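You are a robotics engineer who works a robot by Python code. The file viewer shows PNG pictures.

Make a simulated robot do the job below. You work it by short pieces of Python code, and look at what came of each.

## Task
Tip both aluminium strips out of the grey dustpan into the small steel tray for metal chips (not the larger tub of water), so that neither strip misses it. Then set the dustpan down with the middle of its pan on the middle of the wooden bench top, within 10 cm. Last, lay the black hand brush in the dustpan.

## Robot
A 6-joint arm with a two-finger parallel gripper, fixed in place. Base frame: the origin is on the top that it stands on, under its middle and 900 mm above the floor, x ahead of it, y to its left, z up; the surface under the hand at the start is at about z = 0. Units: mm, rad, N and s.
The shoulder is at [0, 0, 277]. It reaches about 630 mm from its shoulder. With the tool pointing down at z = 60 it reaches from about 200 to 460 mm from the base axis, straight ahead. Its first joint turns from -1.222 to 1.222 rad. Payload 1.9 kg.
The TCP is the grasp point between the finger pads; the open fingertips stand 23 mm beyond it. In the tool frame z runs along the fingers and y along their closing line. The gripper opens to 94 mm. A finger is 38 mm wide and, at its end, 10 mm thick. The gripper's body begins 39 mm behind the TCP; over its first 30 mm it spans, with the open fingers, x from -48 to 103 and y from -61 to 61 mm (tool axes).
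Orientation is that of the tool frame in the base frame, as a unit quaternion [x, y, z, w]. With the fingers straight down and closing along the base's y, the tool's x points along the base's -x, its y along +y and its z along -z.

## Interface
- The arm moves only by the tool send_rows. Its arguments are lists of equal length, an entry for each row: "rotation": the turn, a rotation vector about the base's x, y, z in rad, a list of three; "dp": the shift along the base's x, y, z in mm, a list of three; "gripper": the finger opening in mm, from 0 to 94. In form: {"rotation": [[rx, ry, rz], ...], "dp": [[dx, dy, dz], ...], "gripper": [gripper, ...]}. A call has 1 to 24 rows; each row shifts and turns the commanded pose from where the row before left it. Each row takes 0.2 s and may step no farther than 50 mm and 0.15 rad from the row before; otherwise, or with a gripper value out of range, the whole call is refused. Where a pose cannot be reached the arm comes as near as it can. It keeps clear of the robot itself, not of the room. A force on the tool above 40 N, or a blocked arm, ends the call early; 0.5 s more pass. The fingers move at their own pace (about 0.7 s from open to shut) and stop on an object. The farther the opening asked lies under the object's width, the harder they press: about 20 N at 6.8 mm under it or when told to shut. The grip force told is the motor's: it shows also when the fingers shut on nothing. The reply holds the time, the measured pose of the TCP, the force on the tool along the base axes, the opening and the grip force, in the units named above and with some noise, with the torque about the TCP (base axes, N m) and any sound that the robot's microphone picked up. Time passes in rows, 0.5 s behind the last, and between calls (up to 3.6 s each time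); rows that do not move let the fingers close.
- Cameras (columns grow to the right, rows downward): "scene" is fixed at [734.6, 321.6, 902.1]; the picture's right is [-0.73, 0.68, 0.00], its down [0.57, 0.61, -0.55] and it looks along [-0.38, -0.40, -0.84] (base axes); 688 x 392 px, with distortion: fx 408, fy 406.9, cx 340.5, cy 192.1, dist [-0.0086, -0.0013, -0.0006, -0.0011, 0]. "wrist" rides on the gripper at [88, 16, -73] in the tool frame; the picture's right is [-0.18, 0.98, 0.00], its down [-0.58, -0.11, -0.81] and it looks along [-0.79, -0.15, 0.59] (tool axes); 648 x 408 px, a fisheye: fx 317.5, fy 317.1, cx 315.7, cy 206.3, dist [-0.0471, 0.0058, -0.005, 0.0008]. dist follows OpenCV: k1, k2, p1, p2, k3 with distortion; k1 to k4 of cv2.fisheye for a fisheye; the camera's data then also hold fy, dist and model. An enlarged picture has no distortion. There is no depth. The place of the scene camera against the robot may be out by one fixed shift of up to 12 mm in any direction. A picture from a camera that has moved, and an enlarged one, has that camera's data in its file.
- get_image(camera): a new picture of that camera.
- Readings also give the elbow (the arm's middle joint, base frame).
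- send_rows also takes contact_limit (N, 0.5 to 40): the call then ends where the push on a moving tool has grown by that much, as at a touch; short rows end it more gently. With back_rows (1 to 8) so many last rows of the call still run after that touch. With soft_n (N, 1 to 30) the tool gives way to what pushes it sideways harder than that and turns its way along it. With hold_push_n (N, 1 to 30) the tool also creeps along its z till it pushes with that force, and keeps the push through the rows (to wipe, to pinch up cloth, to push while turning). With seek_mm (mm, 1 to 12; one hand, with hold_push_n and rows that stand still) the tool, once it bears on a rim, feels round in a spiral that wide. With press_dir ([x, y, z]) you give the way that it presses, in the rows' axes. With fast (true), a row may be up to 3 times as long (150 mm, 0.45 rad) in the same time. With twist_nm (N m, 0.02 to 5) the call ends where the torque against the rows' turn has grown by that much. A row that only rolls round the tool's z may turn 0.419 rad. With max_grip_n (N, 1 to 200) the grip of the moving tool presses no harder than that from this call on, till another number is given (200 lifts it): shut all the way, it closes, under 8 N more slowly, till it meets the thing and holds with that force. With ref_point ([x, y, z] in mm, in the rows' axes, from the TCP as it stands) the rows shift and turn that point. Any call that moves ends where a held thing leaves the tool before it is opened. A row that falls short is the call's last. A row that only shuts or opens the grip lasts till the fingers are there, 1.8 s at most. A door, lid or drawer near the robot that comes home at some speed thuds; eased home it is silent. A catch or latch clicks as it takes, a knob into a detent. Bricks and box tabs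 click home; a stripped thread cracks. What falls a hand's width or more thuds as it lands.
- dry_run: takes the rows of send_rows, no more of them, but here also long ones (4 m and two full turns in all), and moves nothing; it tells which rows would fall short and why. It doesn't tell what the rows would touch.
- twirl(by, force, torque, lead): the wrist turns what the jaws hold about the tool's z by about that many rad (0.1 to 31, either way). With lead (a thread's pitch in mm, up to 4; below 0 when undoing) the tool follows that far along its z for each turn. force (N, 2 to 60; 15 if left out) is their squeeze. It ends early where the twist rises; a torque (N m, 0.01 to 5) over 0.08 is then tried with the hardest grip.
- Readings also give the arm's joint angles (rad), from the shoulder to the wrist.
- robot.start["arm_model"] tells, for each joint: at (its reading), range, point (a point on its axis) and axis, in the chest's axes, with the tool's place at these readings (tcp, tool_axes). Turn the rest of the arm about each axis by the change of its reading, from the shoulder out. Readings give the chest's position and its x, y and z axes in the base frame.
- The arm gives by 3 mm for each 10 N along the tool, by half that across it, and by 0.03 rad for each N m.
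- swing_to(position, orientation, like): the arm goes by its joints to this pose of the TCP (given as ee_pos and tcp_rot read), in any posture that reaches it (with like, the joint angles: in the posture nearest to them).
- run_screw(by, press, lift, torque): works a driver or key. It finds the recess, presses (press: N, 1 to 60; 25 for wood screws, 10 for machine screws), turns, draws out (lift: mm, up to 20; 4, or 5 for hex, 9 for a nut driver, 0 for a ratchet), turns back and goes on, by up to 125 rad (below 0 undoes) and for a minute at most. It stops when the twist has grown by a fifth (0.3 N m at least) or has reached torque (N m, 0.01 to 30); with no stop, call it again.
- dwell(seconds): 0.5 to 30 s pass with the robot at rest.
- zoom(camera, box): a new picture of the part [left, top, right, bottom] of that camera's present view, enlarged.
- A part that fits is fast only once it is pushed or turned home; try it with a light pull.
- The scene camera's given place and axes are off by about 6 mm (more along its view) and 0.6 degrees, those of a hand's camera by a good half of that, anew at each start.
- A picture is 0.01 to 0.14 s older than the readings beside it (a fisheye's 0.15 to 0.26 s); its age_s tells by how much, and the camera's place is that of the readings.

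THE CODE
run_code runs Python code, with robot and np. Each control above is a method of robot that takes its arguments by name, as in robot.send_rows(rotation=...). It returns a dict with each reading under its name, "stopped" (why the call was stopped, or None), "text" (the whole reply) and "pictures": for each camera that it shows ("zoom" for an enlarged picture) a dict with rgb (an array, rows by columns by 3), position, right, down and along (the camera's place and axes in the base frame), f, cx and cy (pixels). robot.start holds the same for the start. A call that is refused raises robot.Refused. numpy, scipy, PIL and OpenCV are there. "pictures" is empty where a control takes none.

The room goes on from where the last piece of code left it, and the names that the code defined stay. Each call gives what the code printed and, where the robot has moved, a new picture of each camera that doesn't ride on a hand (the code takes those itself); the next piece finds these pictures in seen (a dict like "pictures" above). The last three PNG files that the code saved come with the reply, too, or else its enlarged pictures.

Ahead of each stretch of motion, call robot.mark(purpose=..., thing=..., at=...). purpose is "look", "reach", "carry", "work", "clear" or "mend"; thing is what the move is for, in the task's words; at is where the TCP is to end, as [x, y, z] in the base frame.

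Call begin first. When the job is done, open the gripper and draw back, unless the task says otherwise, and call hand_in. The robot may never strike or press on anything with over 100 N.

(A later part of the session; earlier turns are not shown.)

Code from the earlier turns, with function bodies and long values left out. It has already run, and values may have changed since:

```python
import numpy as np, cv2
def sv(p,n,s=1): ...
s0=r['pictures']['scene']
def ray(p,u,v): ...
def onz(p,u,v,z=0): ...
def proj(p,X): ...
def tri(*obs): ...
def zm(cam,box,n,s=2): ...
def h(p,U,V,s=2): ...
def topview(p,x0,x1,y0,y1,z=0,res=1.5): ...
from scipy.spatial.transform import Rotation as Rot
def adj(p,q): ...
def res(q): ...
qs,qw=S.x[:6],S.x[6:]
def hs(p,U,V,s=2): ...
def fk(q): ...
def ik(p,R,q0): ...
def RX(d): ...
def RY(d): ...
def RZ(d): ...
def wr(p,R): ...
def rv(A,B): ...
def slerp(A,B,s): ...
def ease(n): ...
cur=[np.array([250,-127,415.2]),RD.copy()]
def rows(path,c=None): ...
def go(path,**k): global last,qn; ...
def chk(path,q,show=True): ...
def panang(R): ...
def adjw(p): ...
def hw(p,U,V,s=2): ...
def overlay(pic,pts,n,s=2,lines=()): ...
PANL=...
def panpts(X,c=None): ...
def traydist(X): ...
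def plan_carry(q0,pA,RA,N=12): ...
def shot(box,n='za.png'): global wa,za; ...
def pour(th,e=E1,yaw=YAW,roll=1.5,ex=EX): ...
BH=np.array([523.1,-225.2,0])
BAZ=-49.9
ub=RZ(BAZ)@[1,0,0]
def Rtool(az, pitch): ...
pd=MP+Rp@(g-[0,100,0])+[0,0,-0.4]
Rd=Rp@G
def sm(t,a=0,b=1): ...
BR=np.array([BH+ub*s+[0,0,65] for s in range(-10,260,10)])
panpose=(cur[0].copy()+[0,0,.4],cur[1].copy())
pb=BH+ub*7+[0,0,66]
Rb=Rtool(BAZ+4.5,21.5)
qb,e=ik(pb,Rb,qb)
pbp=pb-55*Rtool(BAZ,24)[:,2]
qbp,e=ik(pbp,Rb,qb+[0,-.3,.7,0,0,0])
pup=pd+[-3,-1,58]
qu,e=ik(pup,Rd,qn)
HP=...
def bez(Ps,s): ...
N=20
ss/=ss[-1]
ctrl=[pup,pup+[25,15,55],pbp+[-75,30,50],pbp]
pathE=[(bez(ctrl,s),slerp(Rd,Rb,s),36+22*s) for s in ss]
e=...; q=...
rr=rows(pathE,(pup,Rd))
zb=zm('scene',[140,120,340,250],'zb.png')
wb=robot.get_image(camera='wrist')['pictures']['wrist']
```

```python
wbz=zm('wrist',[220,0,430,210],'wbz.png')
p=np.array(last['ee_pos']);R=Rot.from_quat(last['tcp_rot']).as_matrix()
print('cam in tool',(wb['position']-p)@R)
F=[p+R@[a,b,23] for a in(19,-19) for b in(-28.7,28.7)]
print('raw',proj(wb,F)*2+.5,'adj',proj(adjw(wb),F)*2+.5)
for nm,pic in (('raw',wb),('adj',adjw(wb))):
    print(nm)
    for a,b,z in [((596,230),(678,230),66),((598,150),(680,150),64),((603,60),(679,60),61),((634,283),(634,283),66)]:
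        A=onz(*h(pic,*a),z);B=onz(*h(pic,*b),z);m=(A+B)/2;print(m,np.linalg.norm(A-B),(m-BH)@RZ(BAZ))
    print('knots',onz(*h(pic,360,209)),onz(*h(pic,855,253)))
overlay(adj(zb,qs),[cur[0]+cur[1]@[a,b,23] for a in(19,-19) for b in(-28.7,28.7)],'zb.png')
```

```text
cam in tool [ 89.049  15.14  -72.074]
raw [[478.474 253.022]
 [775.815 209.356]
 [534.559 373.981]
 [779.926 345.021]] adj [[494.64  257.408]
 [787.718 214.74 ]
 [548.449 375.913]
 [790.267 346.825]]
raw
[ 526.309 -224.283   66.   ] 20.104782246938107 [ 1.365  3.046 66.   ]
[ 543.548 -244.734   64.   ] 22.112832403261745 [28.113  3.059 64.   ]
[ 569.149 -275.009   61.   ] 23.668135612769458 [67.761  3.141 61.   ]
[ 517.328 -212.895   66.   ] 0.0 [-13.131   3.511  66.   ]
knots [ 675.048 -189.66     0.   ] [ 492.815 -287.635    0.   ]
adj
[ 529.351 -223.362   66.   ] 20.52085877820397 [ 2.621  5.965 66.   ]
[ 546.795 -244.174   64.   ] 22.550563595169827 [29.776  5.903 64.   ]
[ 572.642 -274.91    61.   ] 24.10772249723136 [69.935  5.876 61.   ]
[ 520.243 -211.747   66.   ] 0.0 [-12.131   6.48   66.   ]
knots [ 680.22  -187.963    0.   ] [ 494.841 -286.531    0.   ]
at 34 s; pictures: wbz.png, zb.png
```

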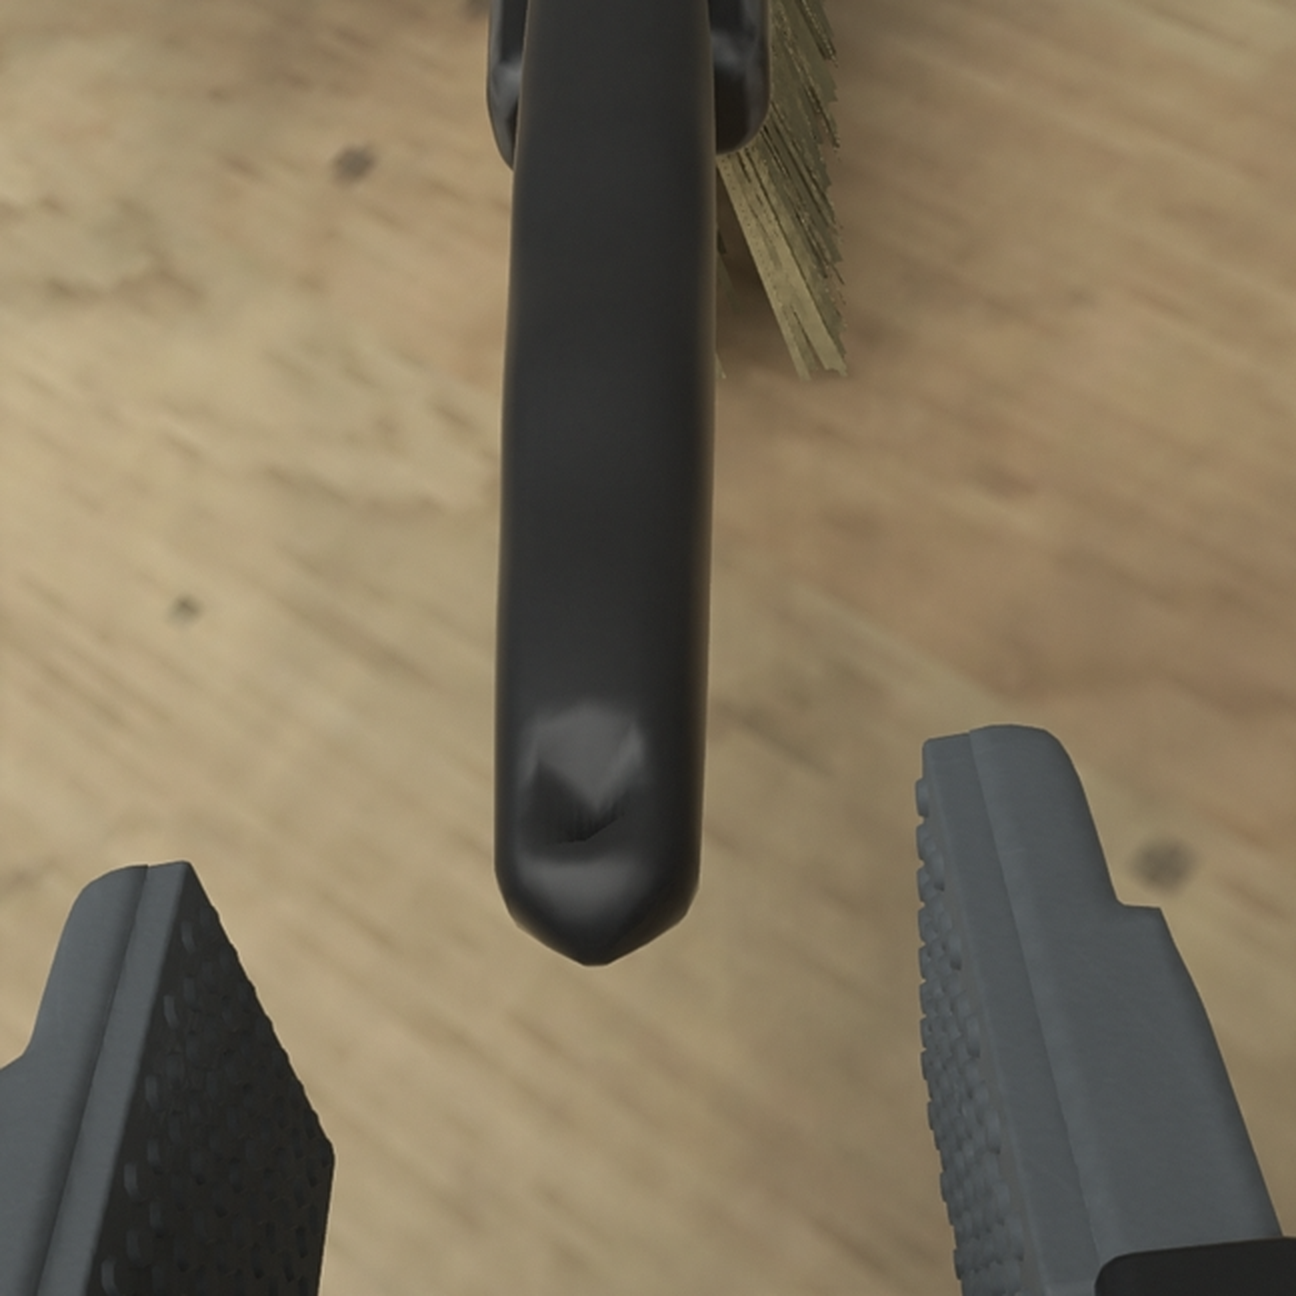

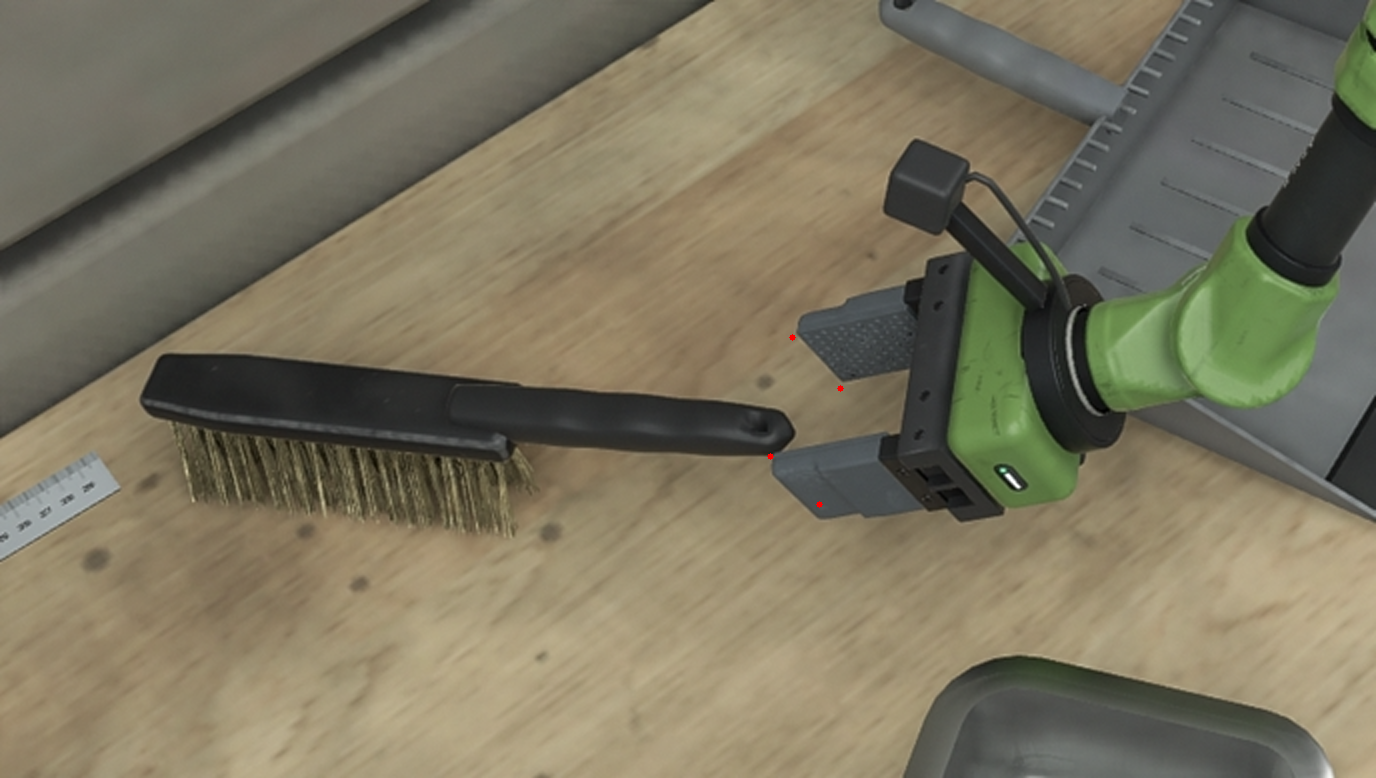

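```python
lb=RZ(BAZ)@[0,1,0]; OFF=np.array([-1.6,-.7,0])
pb=BH+ub*8+lb*2.5+[0,0,66];Rb=Rtool(BAZ+5,21.5);print(wr(pb+OFF,Rb))
c0,C0_=cur[0].copy(),cur[1].copy()
pathF=[(c0+(pb-c0)*s,slerp(C0_,Rb,s),58-14*s) for s in ease(8)]+[(pb,Rb,x) for x in (36,30,26,22,18,14,0)]
d=robot.dry_run(**rows(pathF))['text'];print(d)
if 'every row is in reach' in d:
    go(pathF)
    zb=zm('scene',[140,140,310,245],'zb.png')
    wb2=robot.get_image(camera='wrist')['pictures']['wrist'];sv(wb2,'wb.png',2)
```

```text
460.67291992864654
every row is in reach
time: 38.5
ee_pos: [528.4, -230.6, 65.9]
tcp_rot: [0.765, -0.313, 0.52, 0.216]
force: [-0.6, -0.3, -0.3]
mean force: [-0.08, 0.01, 0.05]
torque: [0.0, 0.0, 0.0]
opening: 21.7
grasp_force: 20.1
joint angles: [0.281, 1.728, 0.0, 0.398, -1.974, 0.555, -1.227]
elbow: [240.4, -70.1, 212.0]
joints allow a turn about the tool's z of: [4.538, -1.745]
chest position: [-0.7, 0.8, 277.2]
chest axes: [[1.0, 0.0, 0.0], [0.0, 1.0, 0.0], [0.0, 0.0, 1.0]]
err [-1.765 -0.891 -0.1  ] [-0.004  0.003  0.004]
at 39 s; pictures: scene, zb.png, wb.png
```

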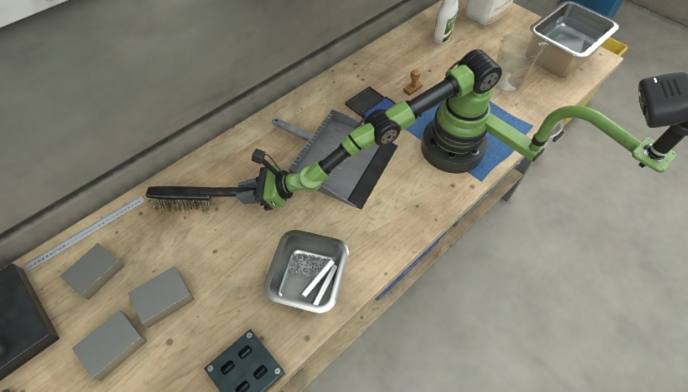

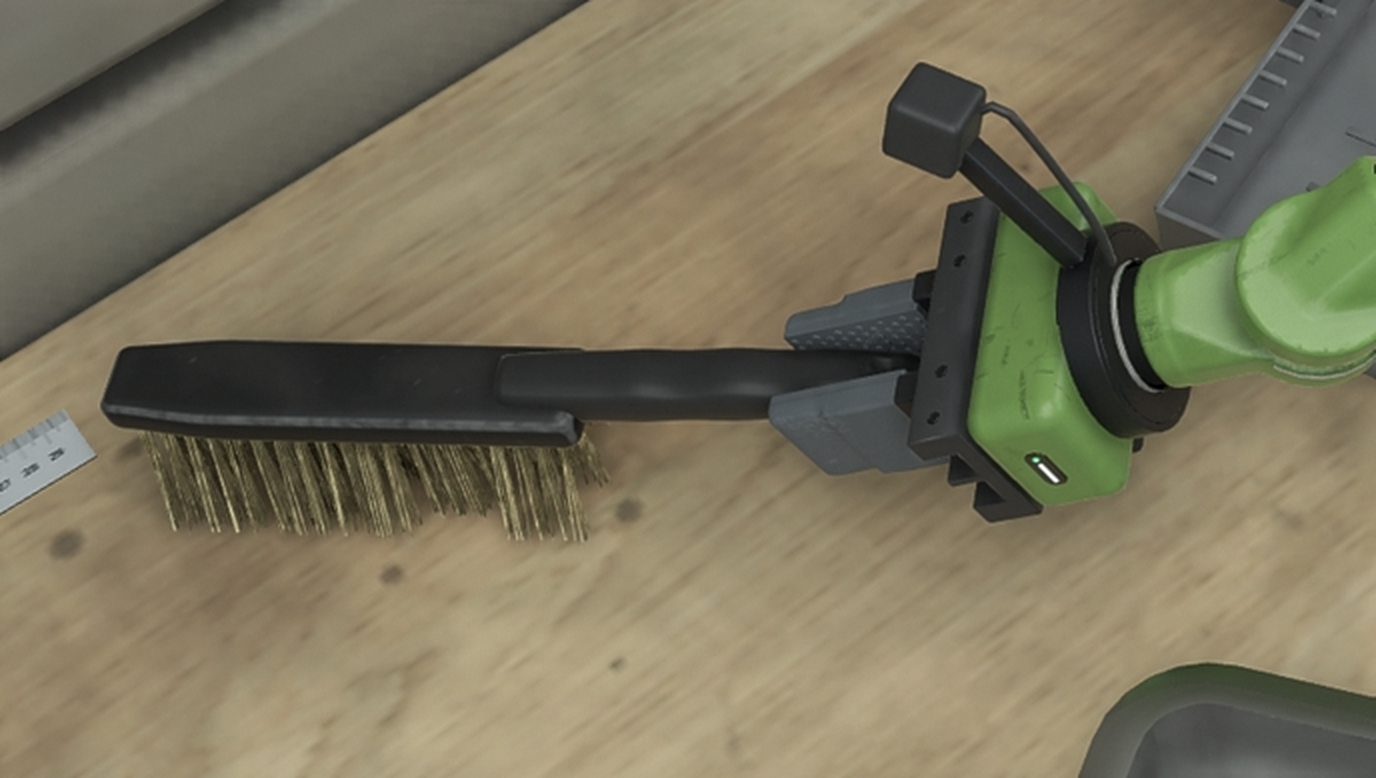

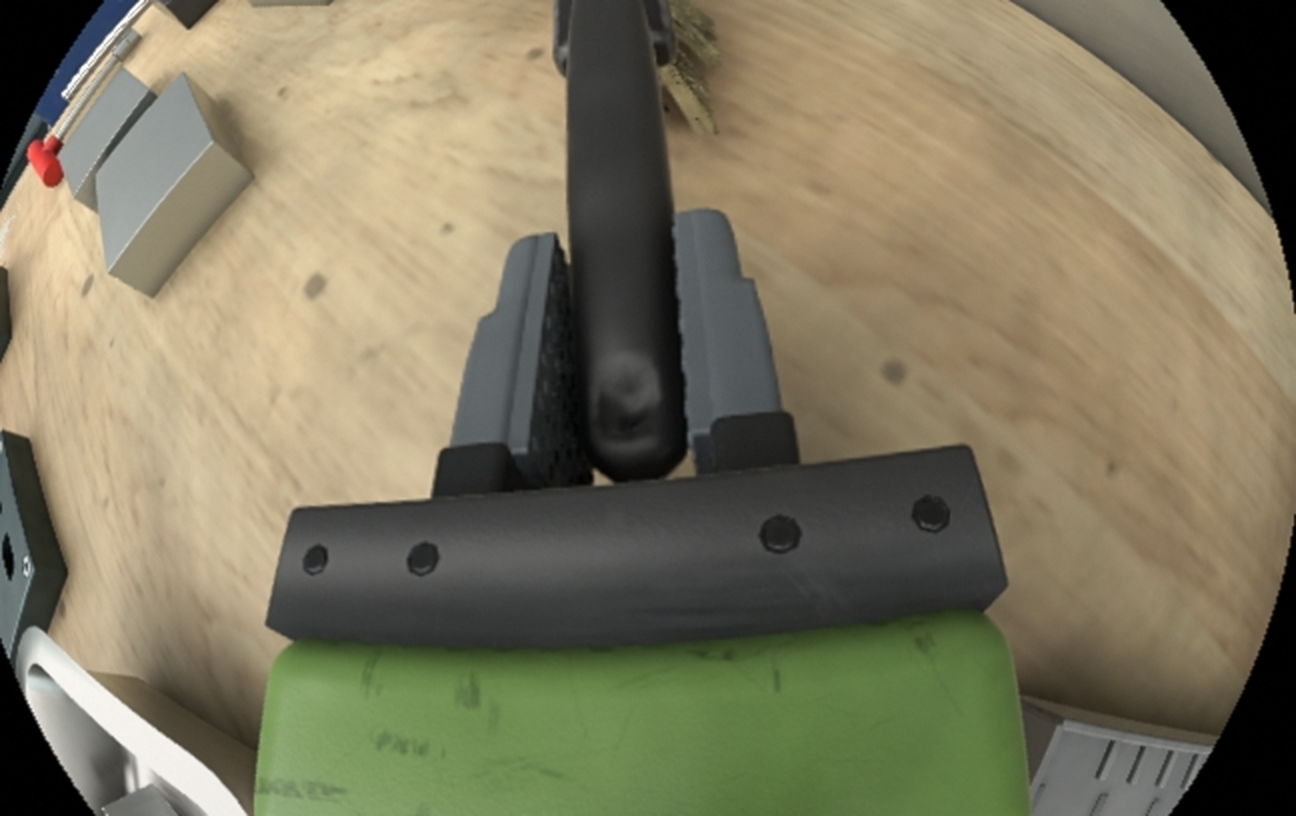

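```python
GB=RZ(BAZ+5).T@Rb; gb=np.array([0,0,66.])
def brpts(X,c=None):
    p,R=c or cur; return p+(np.atleast_2d(X)-gb)@(R@GB.T).T
HEAD=np.array([[96,-14,60],[254,-11,60],[254,11,60],[96,14,60],[96,-14,60]]);FOOT=np.array([[104,-25,0],[250,-25,0],[250,25,0],[104,25,0],[104,-25,0]])
PHI=-118; fc=panpts([-34,83,2.5],panpose)[0]; pt=fc+RZ(PHI)@(gb-[177,0,0]); Rt=RZ(PHI)@GB; print(pt)
overlay(adj(zb,qs),brpts([0,0,66]),'zb0.png',lines=[brpts(HEAD),brpts(FOOT)])
robot.mark(purpose='carry',thing='black hand brush',at=pt.tolist())
c0=cur[0].copy()
go([(c0+np.array([-12,6,0])*s**2+np.array([0,0,42])*s,Rb,0) for s in ease(6)])
zb=zm('scene',[120,125,310,245],'zb.png')
overlay(adj(zb,qs),brpts([0,0,66]),'zb.png',lines=[brpts(HEAD),brpts(FOOT)])
wb3=robot.get_image(camera='wrist')['pictures']['wrist'];sv(wb3,'wb.png',2)
```

```text
[314.961 -49.322  68.5  ]
time: 40.3
ee_pos: [517.0, -225.1, 107.2]
tcp_rot: [0.766, -0.313, 0.518, 0.214]
force: [-0.6, -0.6, -1.4]
torque: [0.29, 0.25, -0.01]
opening: 21.7
grasp_force: 20.2
joint angles: [0.278, 1.424, 0.0, 0.904, -2.314, 0.651, -0.885]
elbow: [248.9, -70.4, 289.2]
joints allow a turn about the tool's z of: [3.84, -2.094]
chest position: [-0.7, 0.8, 277.2]
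chest axes: [[1.0, 0.0, 0.0], [0.0, 1.0, 0.0], [0.0, 0.0, 1.0]]
err [-1.165 -1.391 -0.8  ] [0.001 0.006 0.005]
at 40 s; pictures: scene, zb0.png, zb.png, wb.png
```

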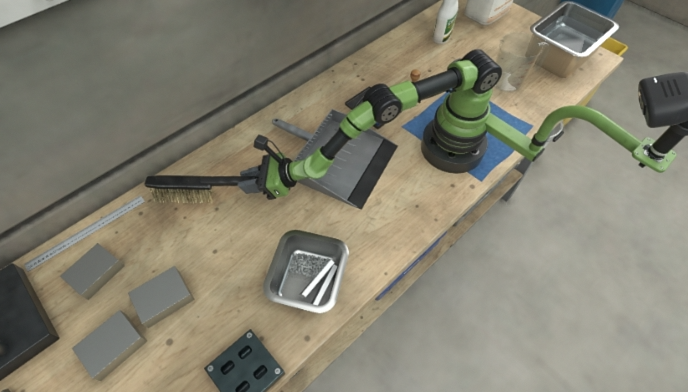

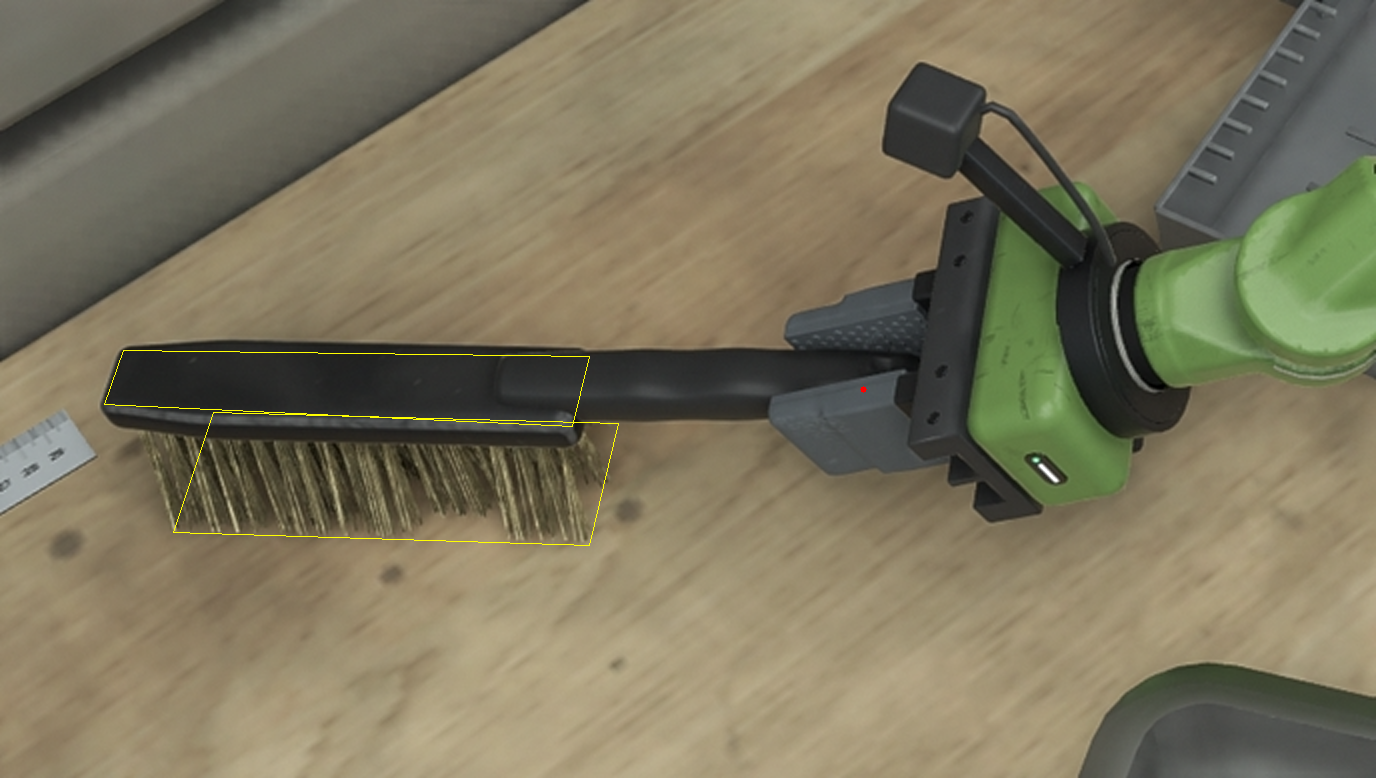

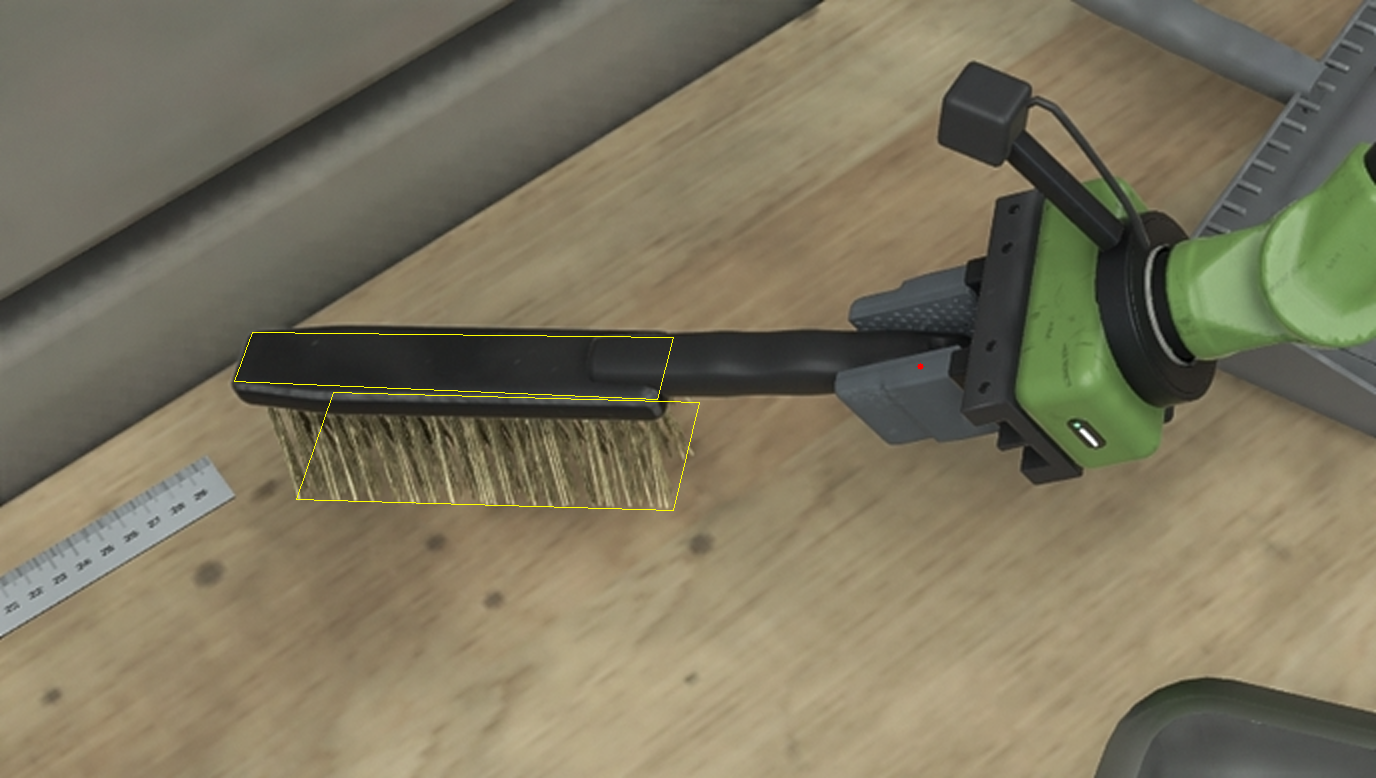

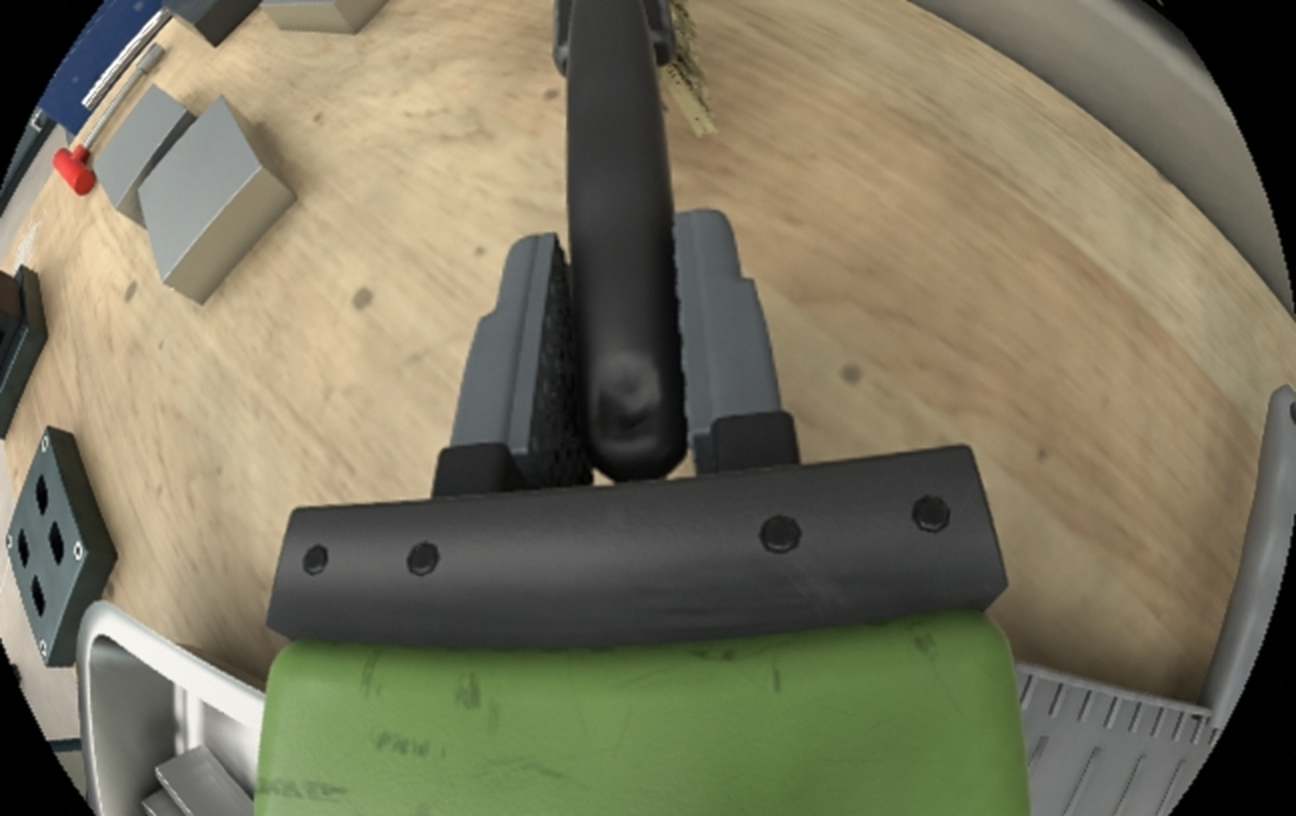

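```python
c0,C0_=cur[0].copy(),cur[1].copy(); N=22; pathG=[]
WALL=panpts(np.vstack([np.linspace(a,b,25) for a,b in zip(PANL,PANL[1:])]+[np.linspace([0,0,48],[0,-125,60],15)]),panpose)
BP=np.array([[x,y,z] for x in np.linspace(104,250,16) for y,z in ((-25,0),(0,0),(25,0),(-20,22),(20,22))])
for t in np.arange(1,N+1)/N:
    s=sm(t,0,.85);p=c0+(pt-c0)*s;p[2]=c0[2]+(142-c0[2])*sm(t,0,.3)-(142-pt[2]-25)*sm(t,.62,1)
    pathG.append((p,slerp(C0_,Rt,s),0))
q=qn;ok=True
for p,R,_ in pathG:
    q,e=ik(p,R,q);dw=np.linalg.norm(brpts(BP,(p,R))[:,None]-WALL,axis=2).min();dt=traydist(p+HP@R.T).min()
    print(p.round(),q.round(2),round(e,1),dw.round(),dt.round()); ok&=dw>9 and dt>20
d=robot.dry_run(**rows(pathG+[(pt,Rt,0)]))['text'];print(d,ok)
if ok and 'every row is in reach' in d:
    go(pathG)
    zb=zm('scene',[260,95,440,245],'zb.png')
    overlay(adj(zb,qs),brpts([0,0,66]),'zb.png',lines=[brpts(HEAD),brpts(FOOT,(pt,Rt))])
    wb3=robot.get_image(camera='wrist')['pictures']['wrist'];sv(wb3,'wb.png',2)
```

```text
[ 517. -222.  110.] [ 0.27  1.42  0.9  -2.29  0.67 -0.91] 0.0 186.0 66.0
[ 512. -219.  115.] [ 0.25  1.39  0.95 -2.27  0.71 -0.92] 0.0 179.0 69.0
[ 506. -213.  123.] [ 0.23  1.34  1.02 -2.24  0.77 -0.94] 0.0 167.0 69.0
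[ 496. -205.  131.] [ 0.2   1.3   1.1  -2.19  0.85 -0.96] 0.0 152.0 70.0
[ 484. -195.  137.] [ 0.16  1.26  1.16 -2.13  0.95 -1.  ] 0.0 133.0 72.0
[ 471. -183.  141.] [ 0.12  1.23  1.21 -2.07  1.05 -1.03] 0.0 111.0 72.0
[ 456. -170.  142.] [ 0.07  1.21  1.24 -2.    1.16 -1.06] 0.0 85.0 72.0
[ 439. -156.  142.] [ 0.02  1.21  1.26 -1.92  1.28 -1.09] 0.0 58.0 73.0
[ 423. -142.  142.] [-0.03  1.2   1.27 -1.85  1.4  -1.12] 0.0 35.0 74.0
[ 405. -127.  142.] [-0.07  1.2   1.27 -1.78  1.51 -1.15] 0.0 29.0 77.0
[ 389. -113.  142.] [-0.11  1.21  1.26 -1.72  1.63 -1.17] 0.0 28.0 79.0
[373. -99. 142.] [-0.14  1.21  1.25 -1.66  1.73 -1.19] 0.0 21.0 80.0
[358. -86. 142.] [-0.17  1.21  1.24 -1.62  1.82 -1.2 ] 0.0 23.0 82.0
[345. -75. 142.] [-0.19  1.22  1.23 -1.58  1.9  -1.21] 0.0 25.0 84.0
[334. -66. 139.] [-0.2   1.23  1.23 -1.54  1.96 -1.21] 0.0 25.0 85.0
[325. -58. 133.] [-0.21  1.25  1.22 -1.51  2.   -1.19] 0.0 20.0 81.0
[319. -53. 125.] [-0.22  1.27  1.2  -1.48  2.02 -1.18] 0.0 14.0 76.0
[316. -50. 116.] [-0.22  1.3   1.18 -1.46  2.03 -1.16] 0.0 15.0 69.0
[315. -49. 107.] [-0.22  1.33  1.16 -1.46  2.02 -1.15] 0.0 16.0 62.0
[315. -49. 100.] [-0.22  1.35  1.14 -1.45  2.01 -1.14] 0.0 19.0 57.0
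[315. -49.  95.] [-0.22  1.37  1.13 -1.45  2.01 -1.14] 0.0 19.0 53.0
[315. -49.  94.] [-0.22  1.38  1.13 -1.45  2.01 -1.14] 0.0 18.0 52.0
every row is in reach True
time: 45.3
ee_pos: [314.1, -50.5, 94.3]
tcp_rot: [-0.425, 0.709, -0.291, -0.481]
force: [0.6, 0.5, -2.2]
torque: [0.36, -0.17, 0.0]
opening: 21.7
grasp_force: 20.2
joint angles: [-0.22, 1.375, 0.0, 1.133, -1.449, 1.998, -1.126]
elbow: [250.4, 57.2, 305.9]
joints allow a turn about the tool's z of: [4.014, -1.745]
chest position: [-0.7, 0.8, 277.2]
chest axes: [[1.0, 0.0, 0.0], [0.0, 1.0, 0.0], [0.0, 0.0, 1.0]]
err [-0.861 -1.178  0.8  ] [-0.001 -0.004  0.   ]
at 46 s; pictures: scene, zb.png, wb.png
```

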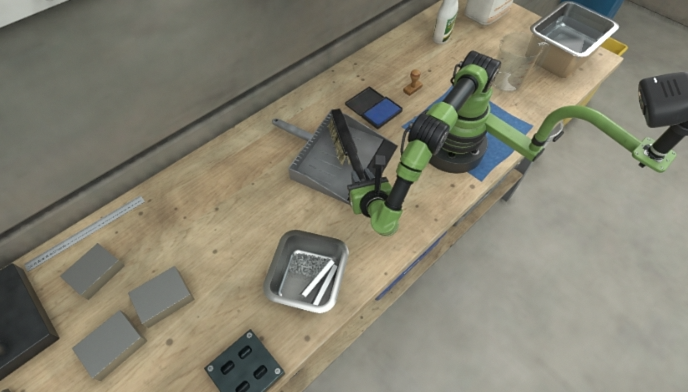

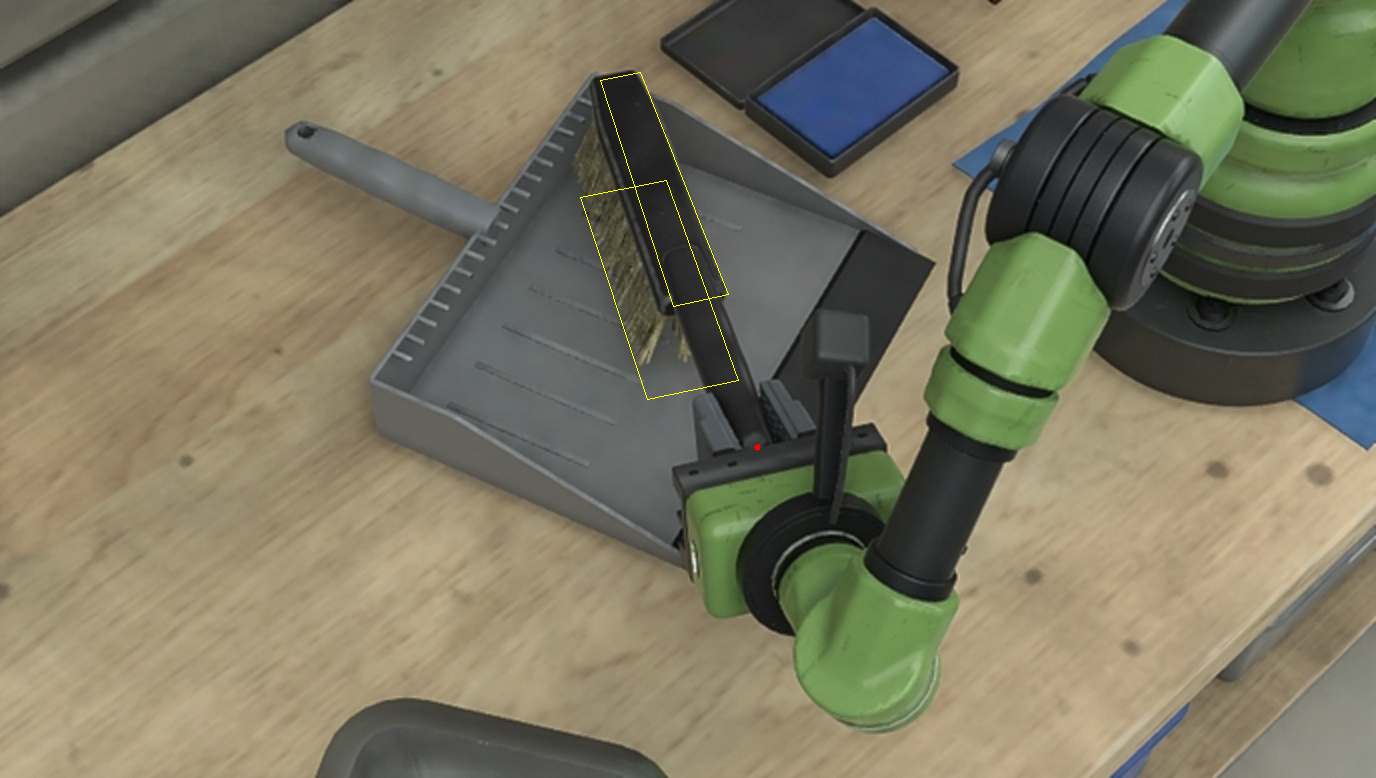

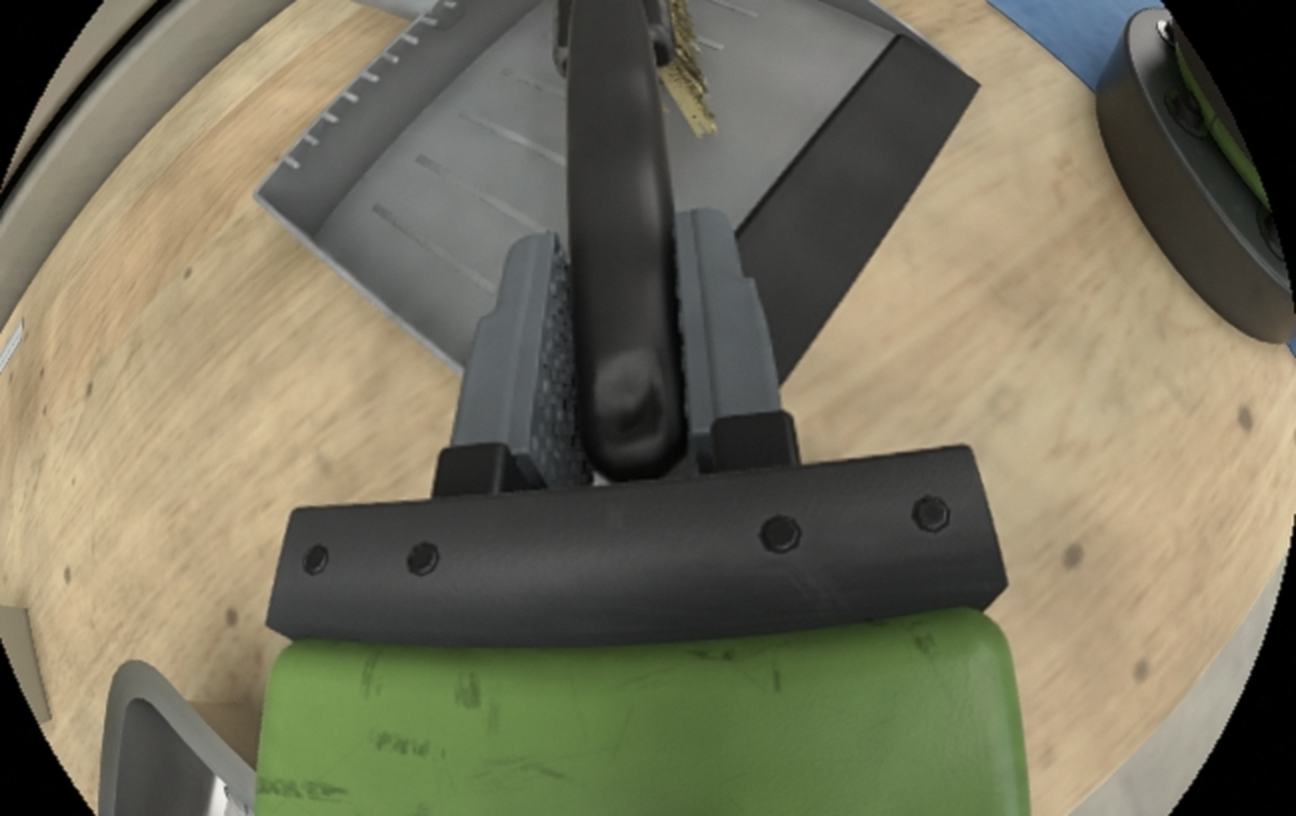

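```python
c0=cur[0].copy()
go([(c0+(pt-c0)*s,Rt,0) for s in ease(6)])
```

```text
time: 47.5
ee_pos: [314.4, -50.7, 67.5]
tcp_rot: [-0.424, 0.706, -0.294, -0.485]
force: [0.5, 1.1, 1.9]
torque: [0.0, -0.01, 0.0]
opening: 21.7
grasp_force: 19.8
joint angles: [-0.225, 1.473, 0.0, 1.045, -1.452, 2.005, -1.121]
elbow: [251.2, 60.5, 277.6]
joints allow a turn about the tool's z of: [4.014, -1.745]
chest position: [-0.7, 0.8, 277.2]
chest axes: [[1.0, 0.0, 0.0], [0.0, 1.0, 0.0], [0.0, 0.0, 1.0]]
err [-0.561 -1.378 -1.   ] [-0.011  0.002  0.002]
at 48 s; pictures: scene
```

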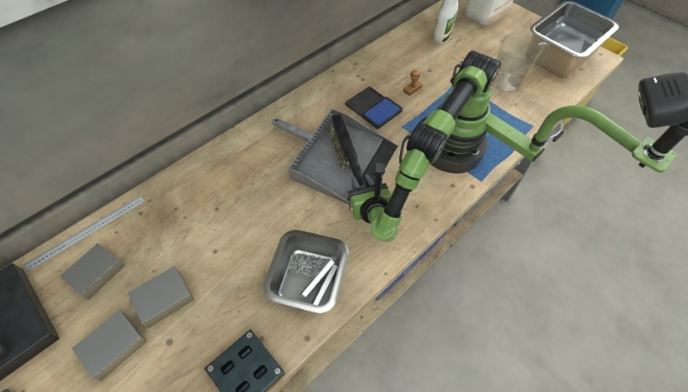

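```python
pe=pt-RZ(PHI)@[35,0,0]+[0,0,125]
pathH=[(pt,Rt,x) for x in (30,45,60)]+[(pt+(pe-pt)*s,Rt,60+20*s) for s in ease(7)]
d=robot.dry_run(**rows(pathH))['text'];print(d)
if 'every row is in reach' in d:
    robot.mark(purpose='clear',thing='black hand brush',at=pe.tolist())
    go(pathH)
zf=zm('scene',[260,95,420,225],'zf.png')
sf=robot.get_image(camera='scene')['pictures']['scene'];sv(sf,'sf.png',2)
wf=robot.get_image(camera='wrist')['pictures']['wrist'];sv(wf,'wf.png',2)
```

```text
every row is in reach
time: 51.4
ee_pos: [329.7, -19.5, 193.3]
tcp_rot: [-0.427, 0.706, -0.292, -0.483]
force: [-0.4, 0.5, 0.0]
torque: [0.0, -0.01, 0.03]
opening: 79.7
grasp_force: 0.1
joint angles: [-0.286, 1.15, 0.0, 1.089, -1.656, 2.361, -1.511]
elbow: [234.7, 70.0, 359.9]
joints allow a turn about the tool's z of: [4.538, -1.396]
chest position: [-0.7, 0.8, 277.2]
chest axes: [[1.0, 0.0, 0.0], [0.0, 1.0, 0.0], [0.0, 0.0, 1.0]]
err [-1.693 -1.081 -0.2  ] [-0.004  0.002  0.006]
at 51 s; pictures: scene, zf.png, sf.png, wf.png
```

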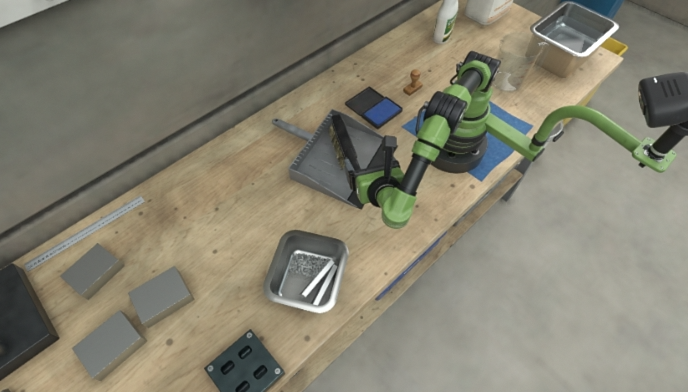

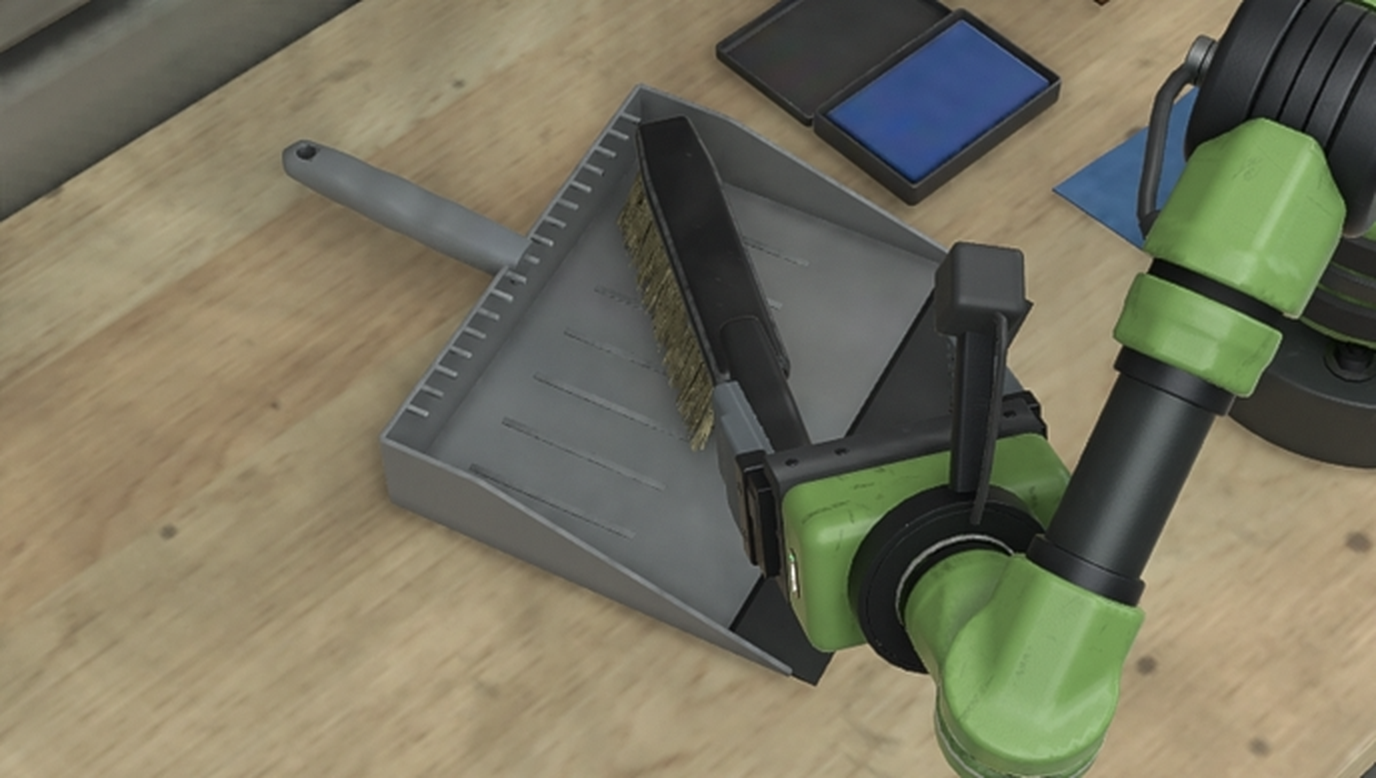

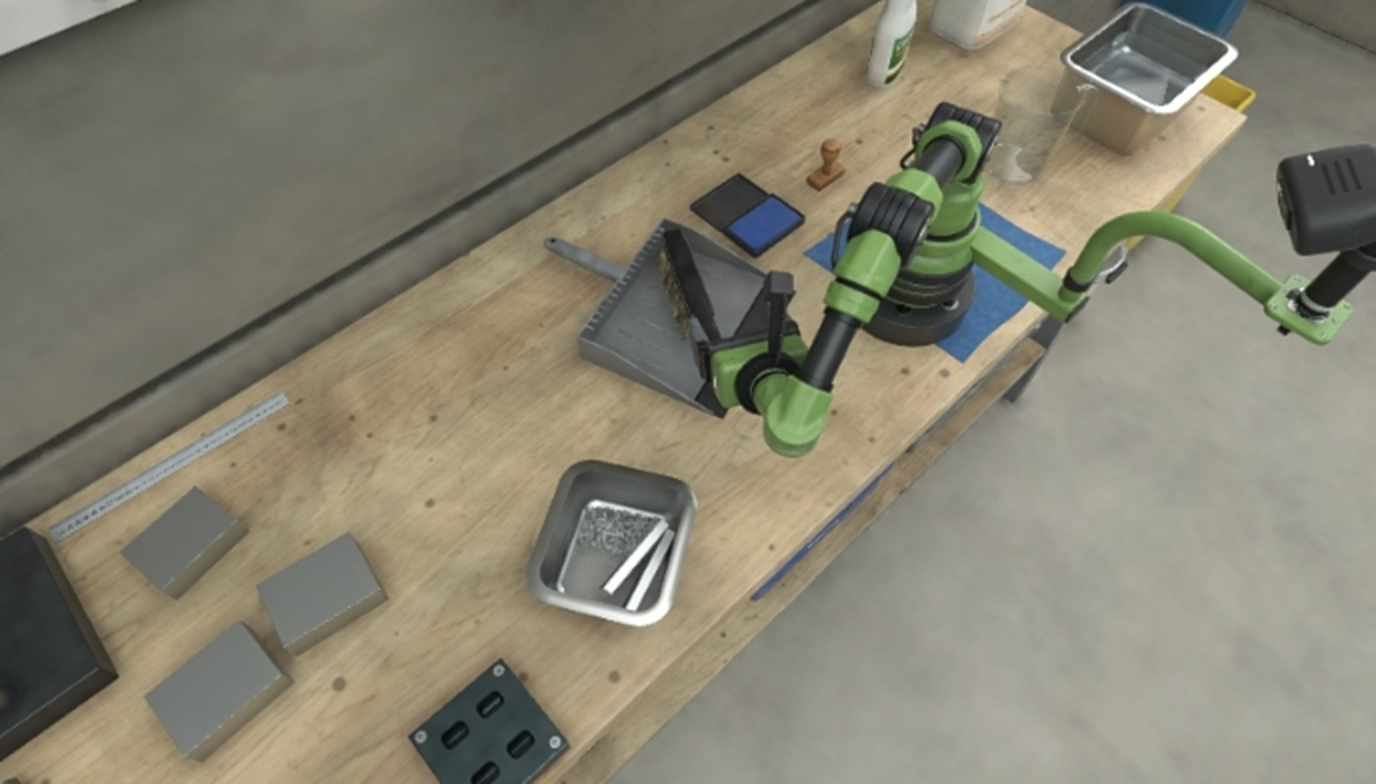

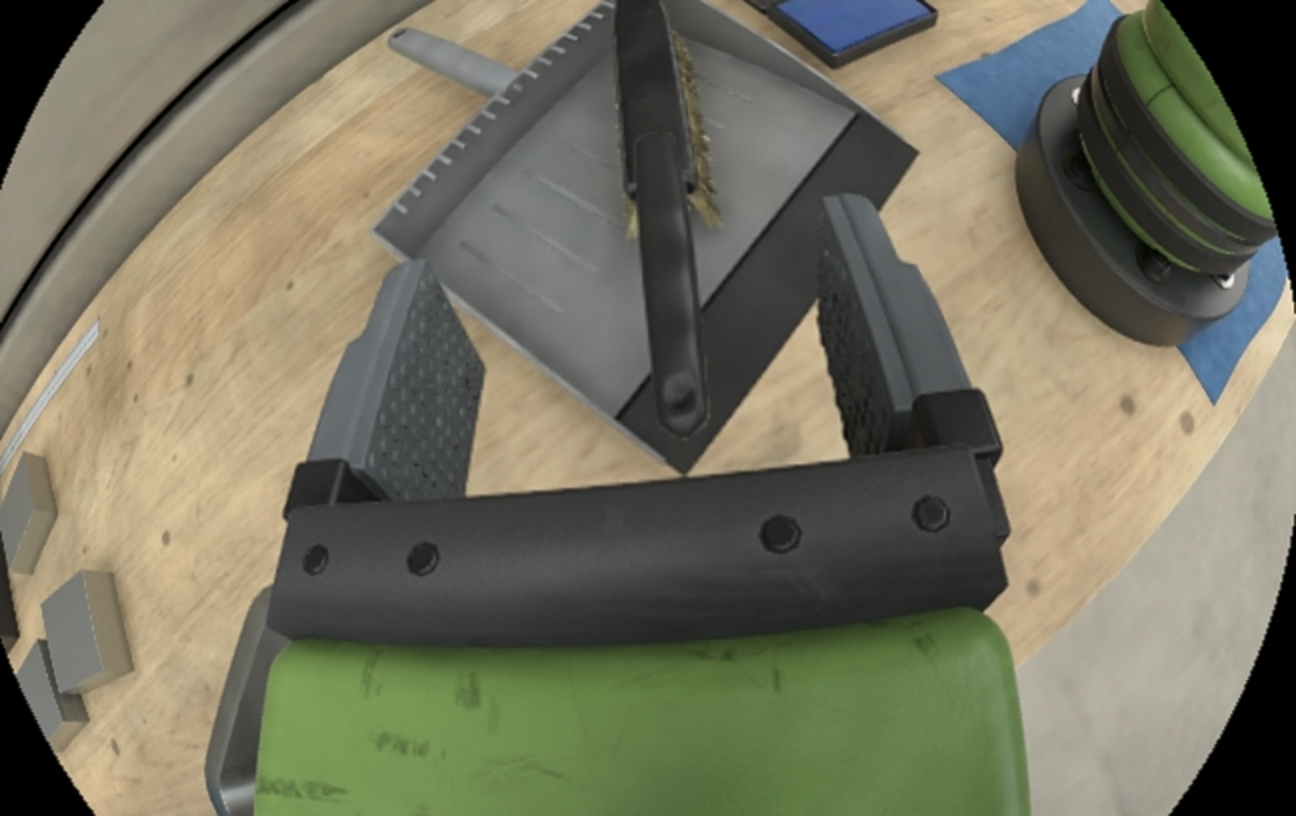

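```python
a=onz(*hs(zf,638,86),47.7);b=onz(*hs(zf,816,685),.4);m=(a+b)/2;print(a,b,m,np.linalg.norm(m[:2]-[252,-178]))
print('tray shift',onz(*hs(sf,698,497),64)-onz(*hs(s0,695,495),64))
```

```text
[ 179.749 -313.985   47.7  ] [332.479 -32.601   0.4  ] [ 256.114 -173.293   24.05 ] 6.251246621792912
tray shift [-0.767  4.107  0.   ]
at 51 s; pictures: none, as the robot has not moved
```

Request:
hand_in()

```text
Handed in.
```

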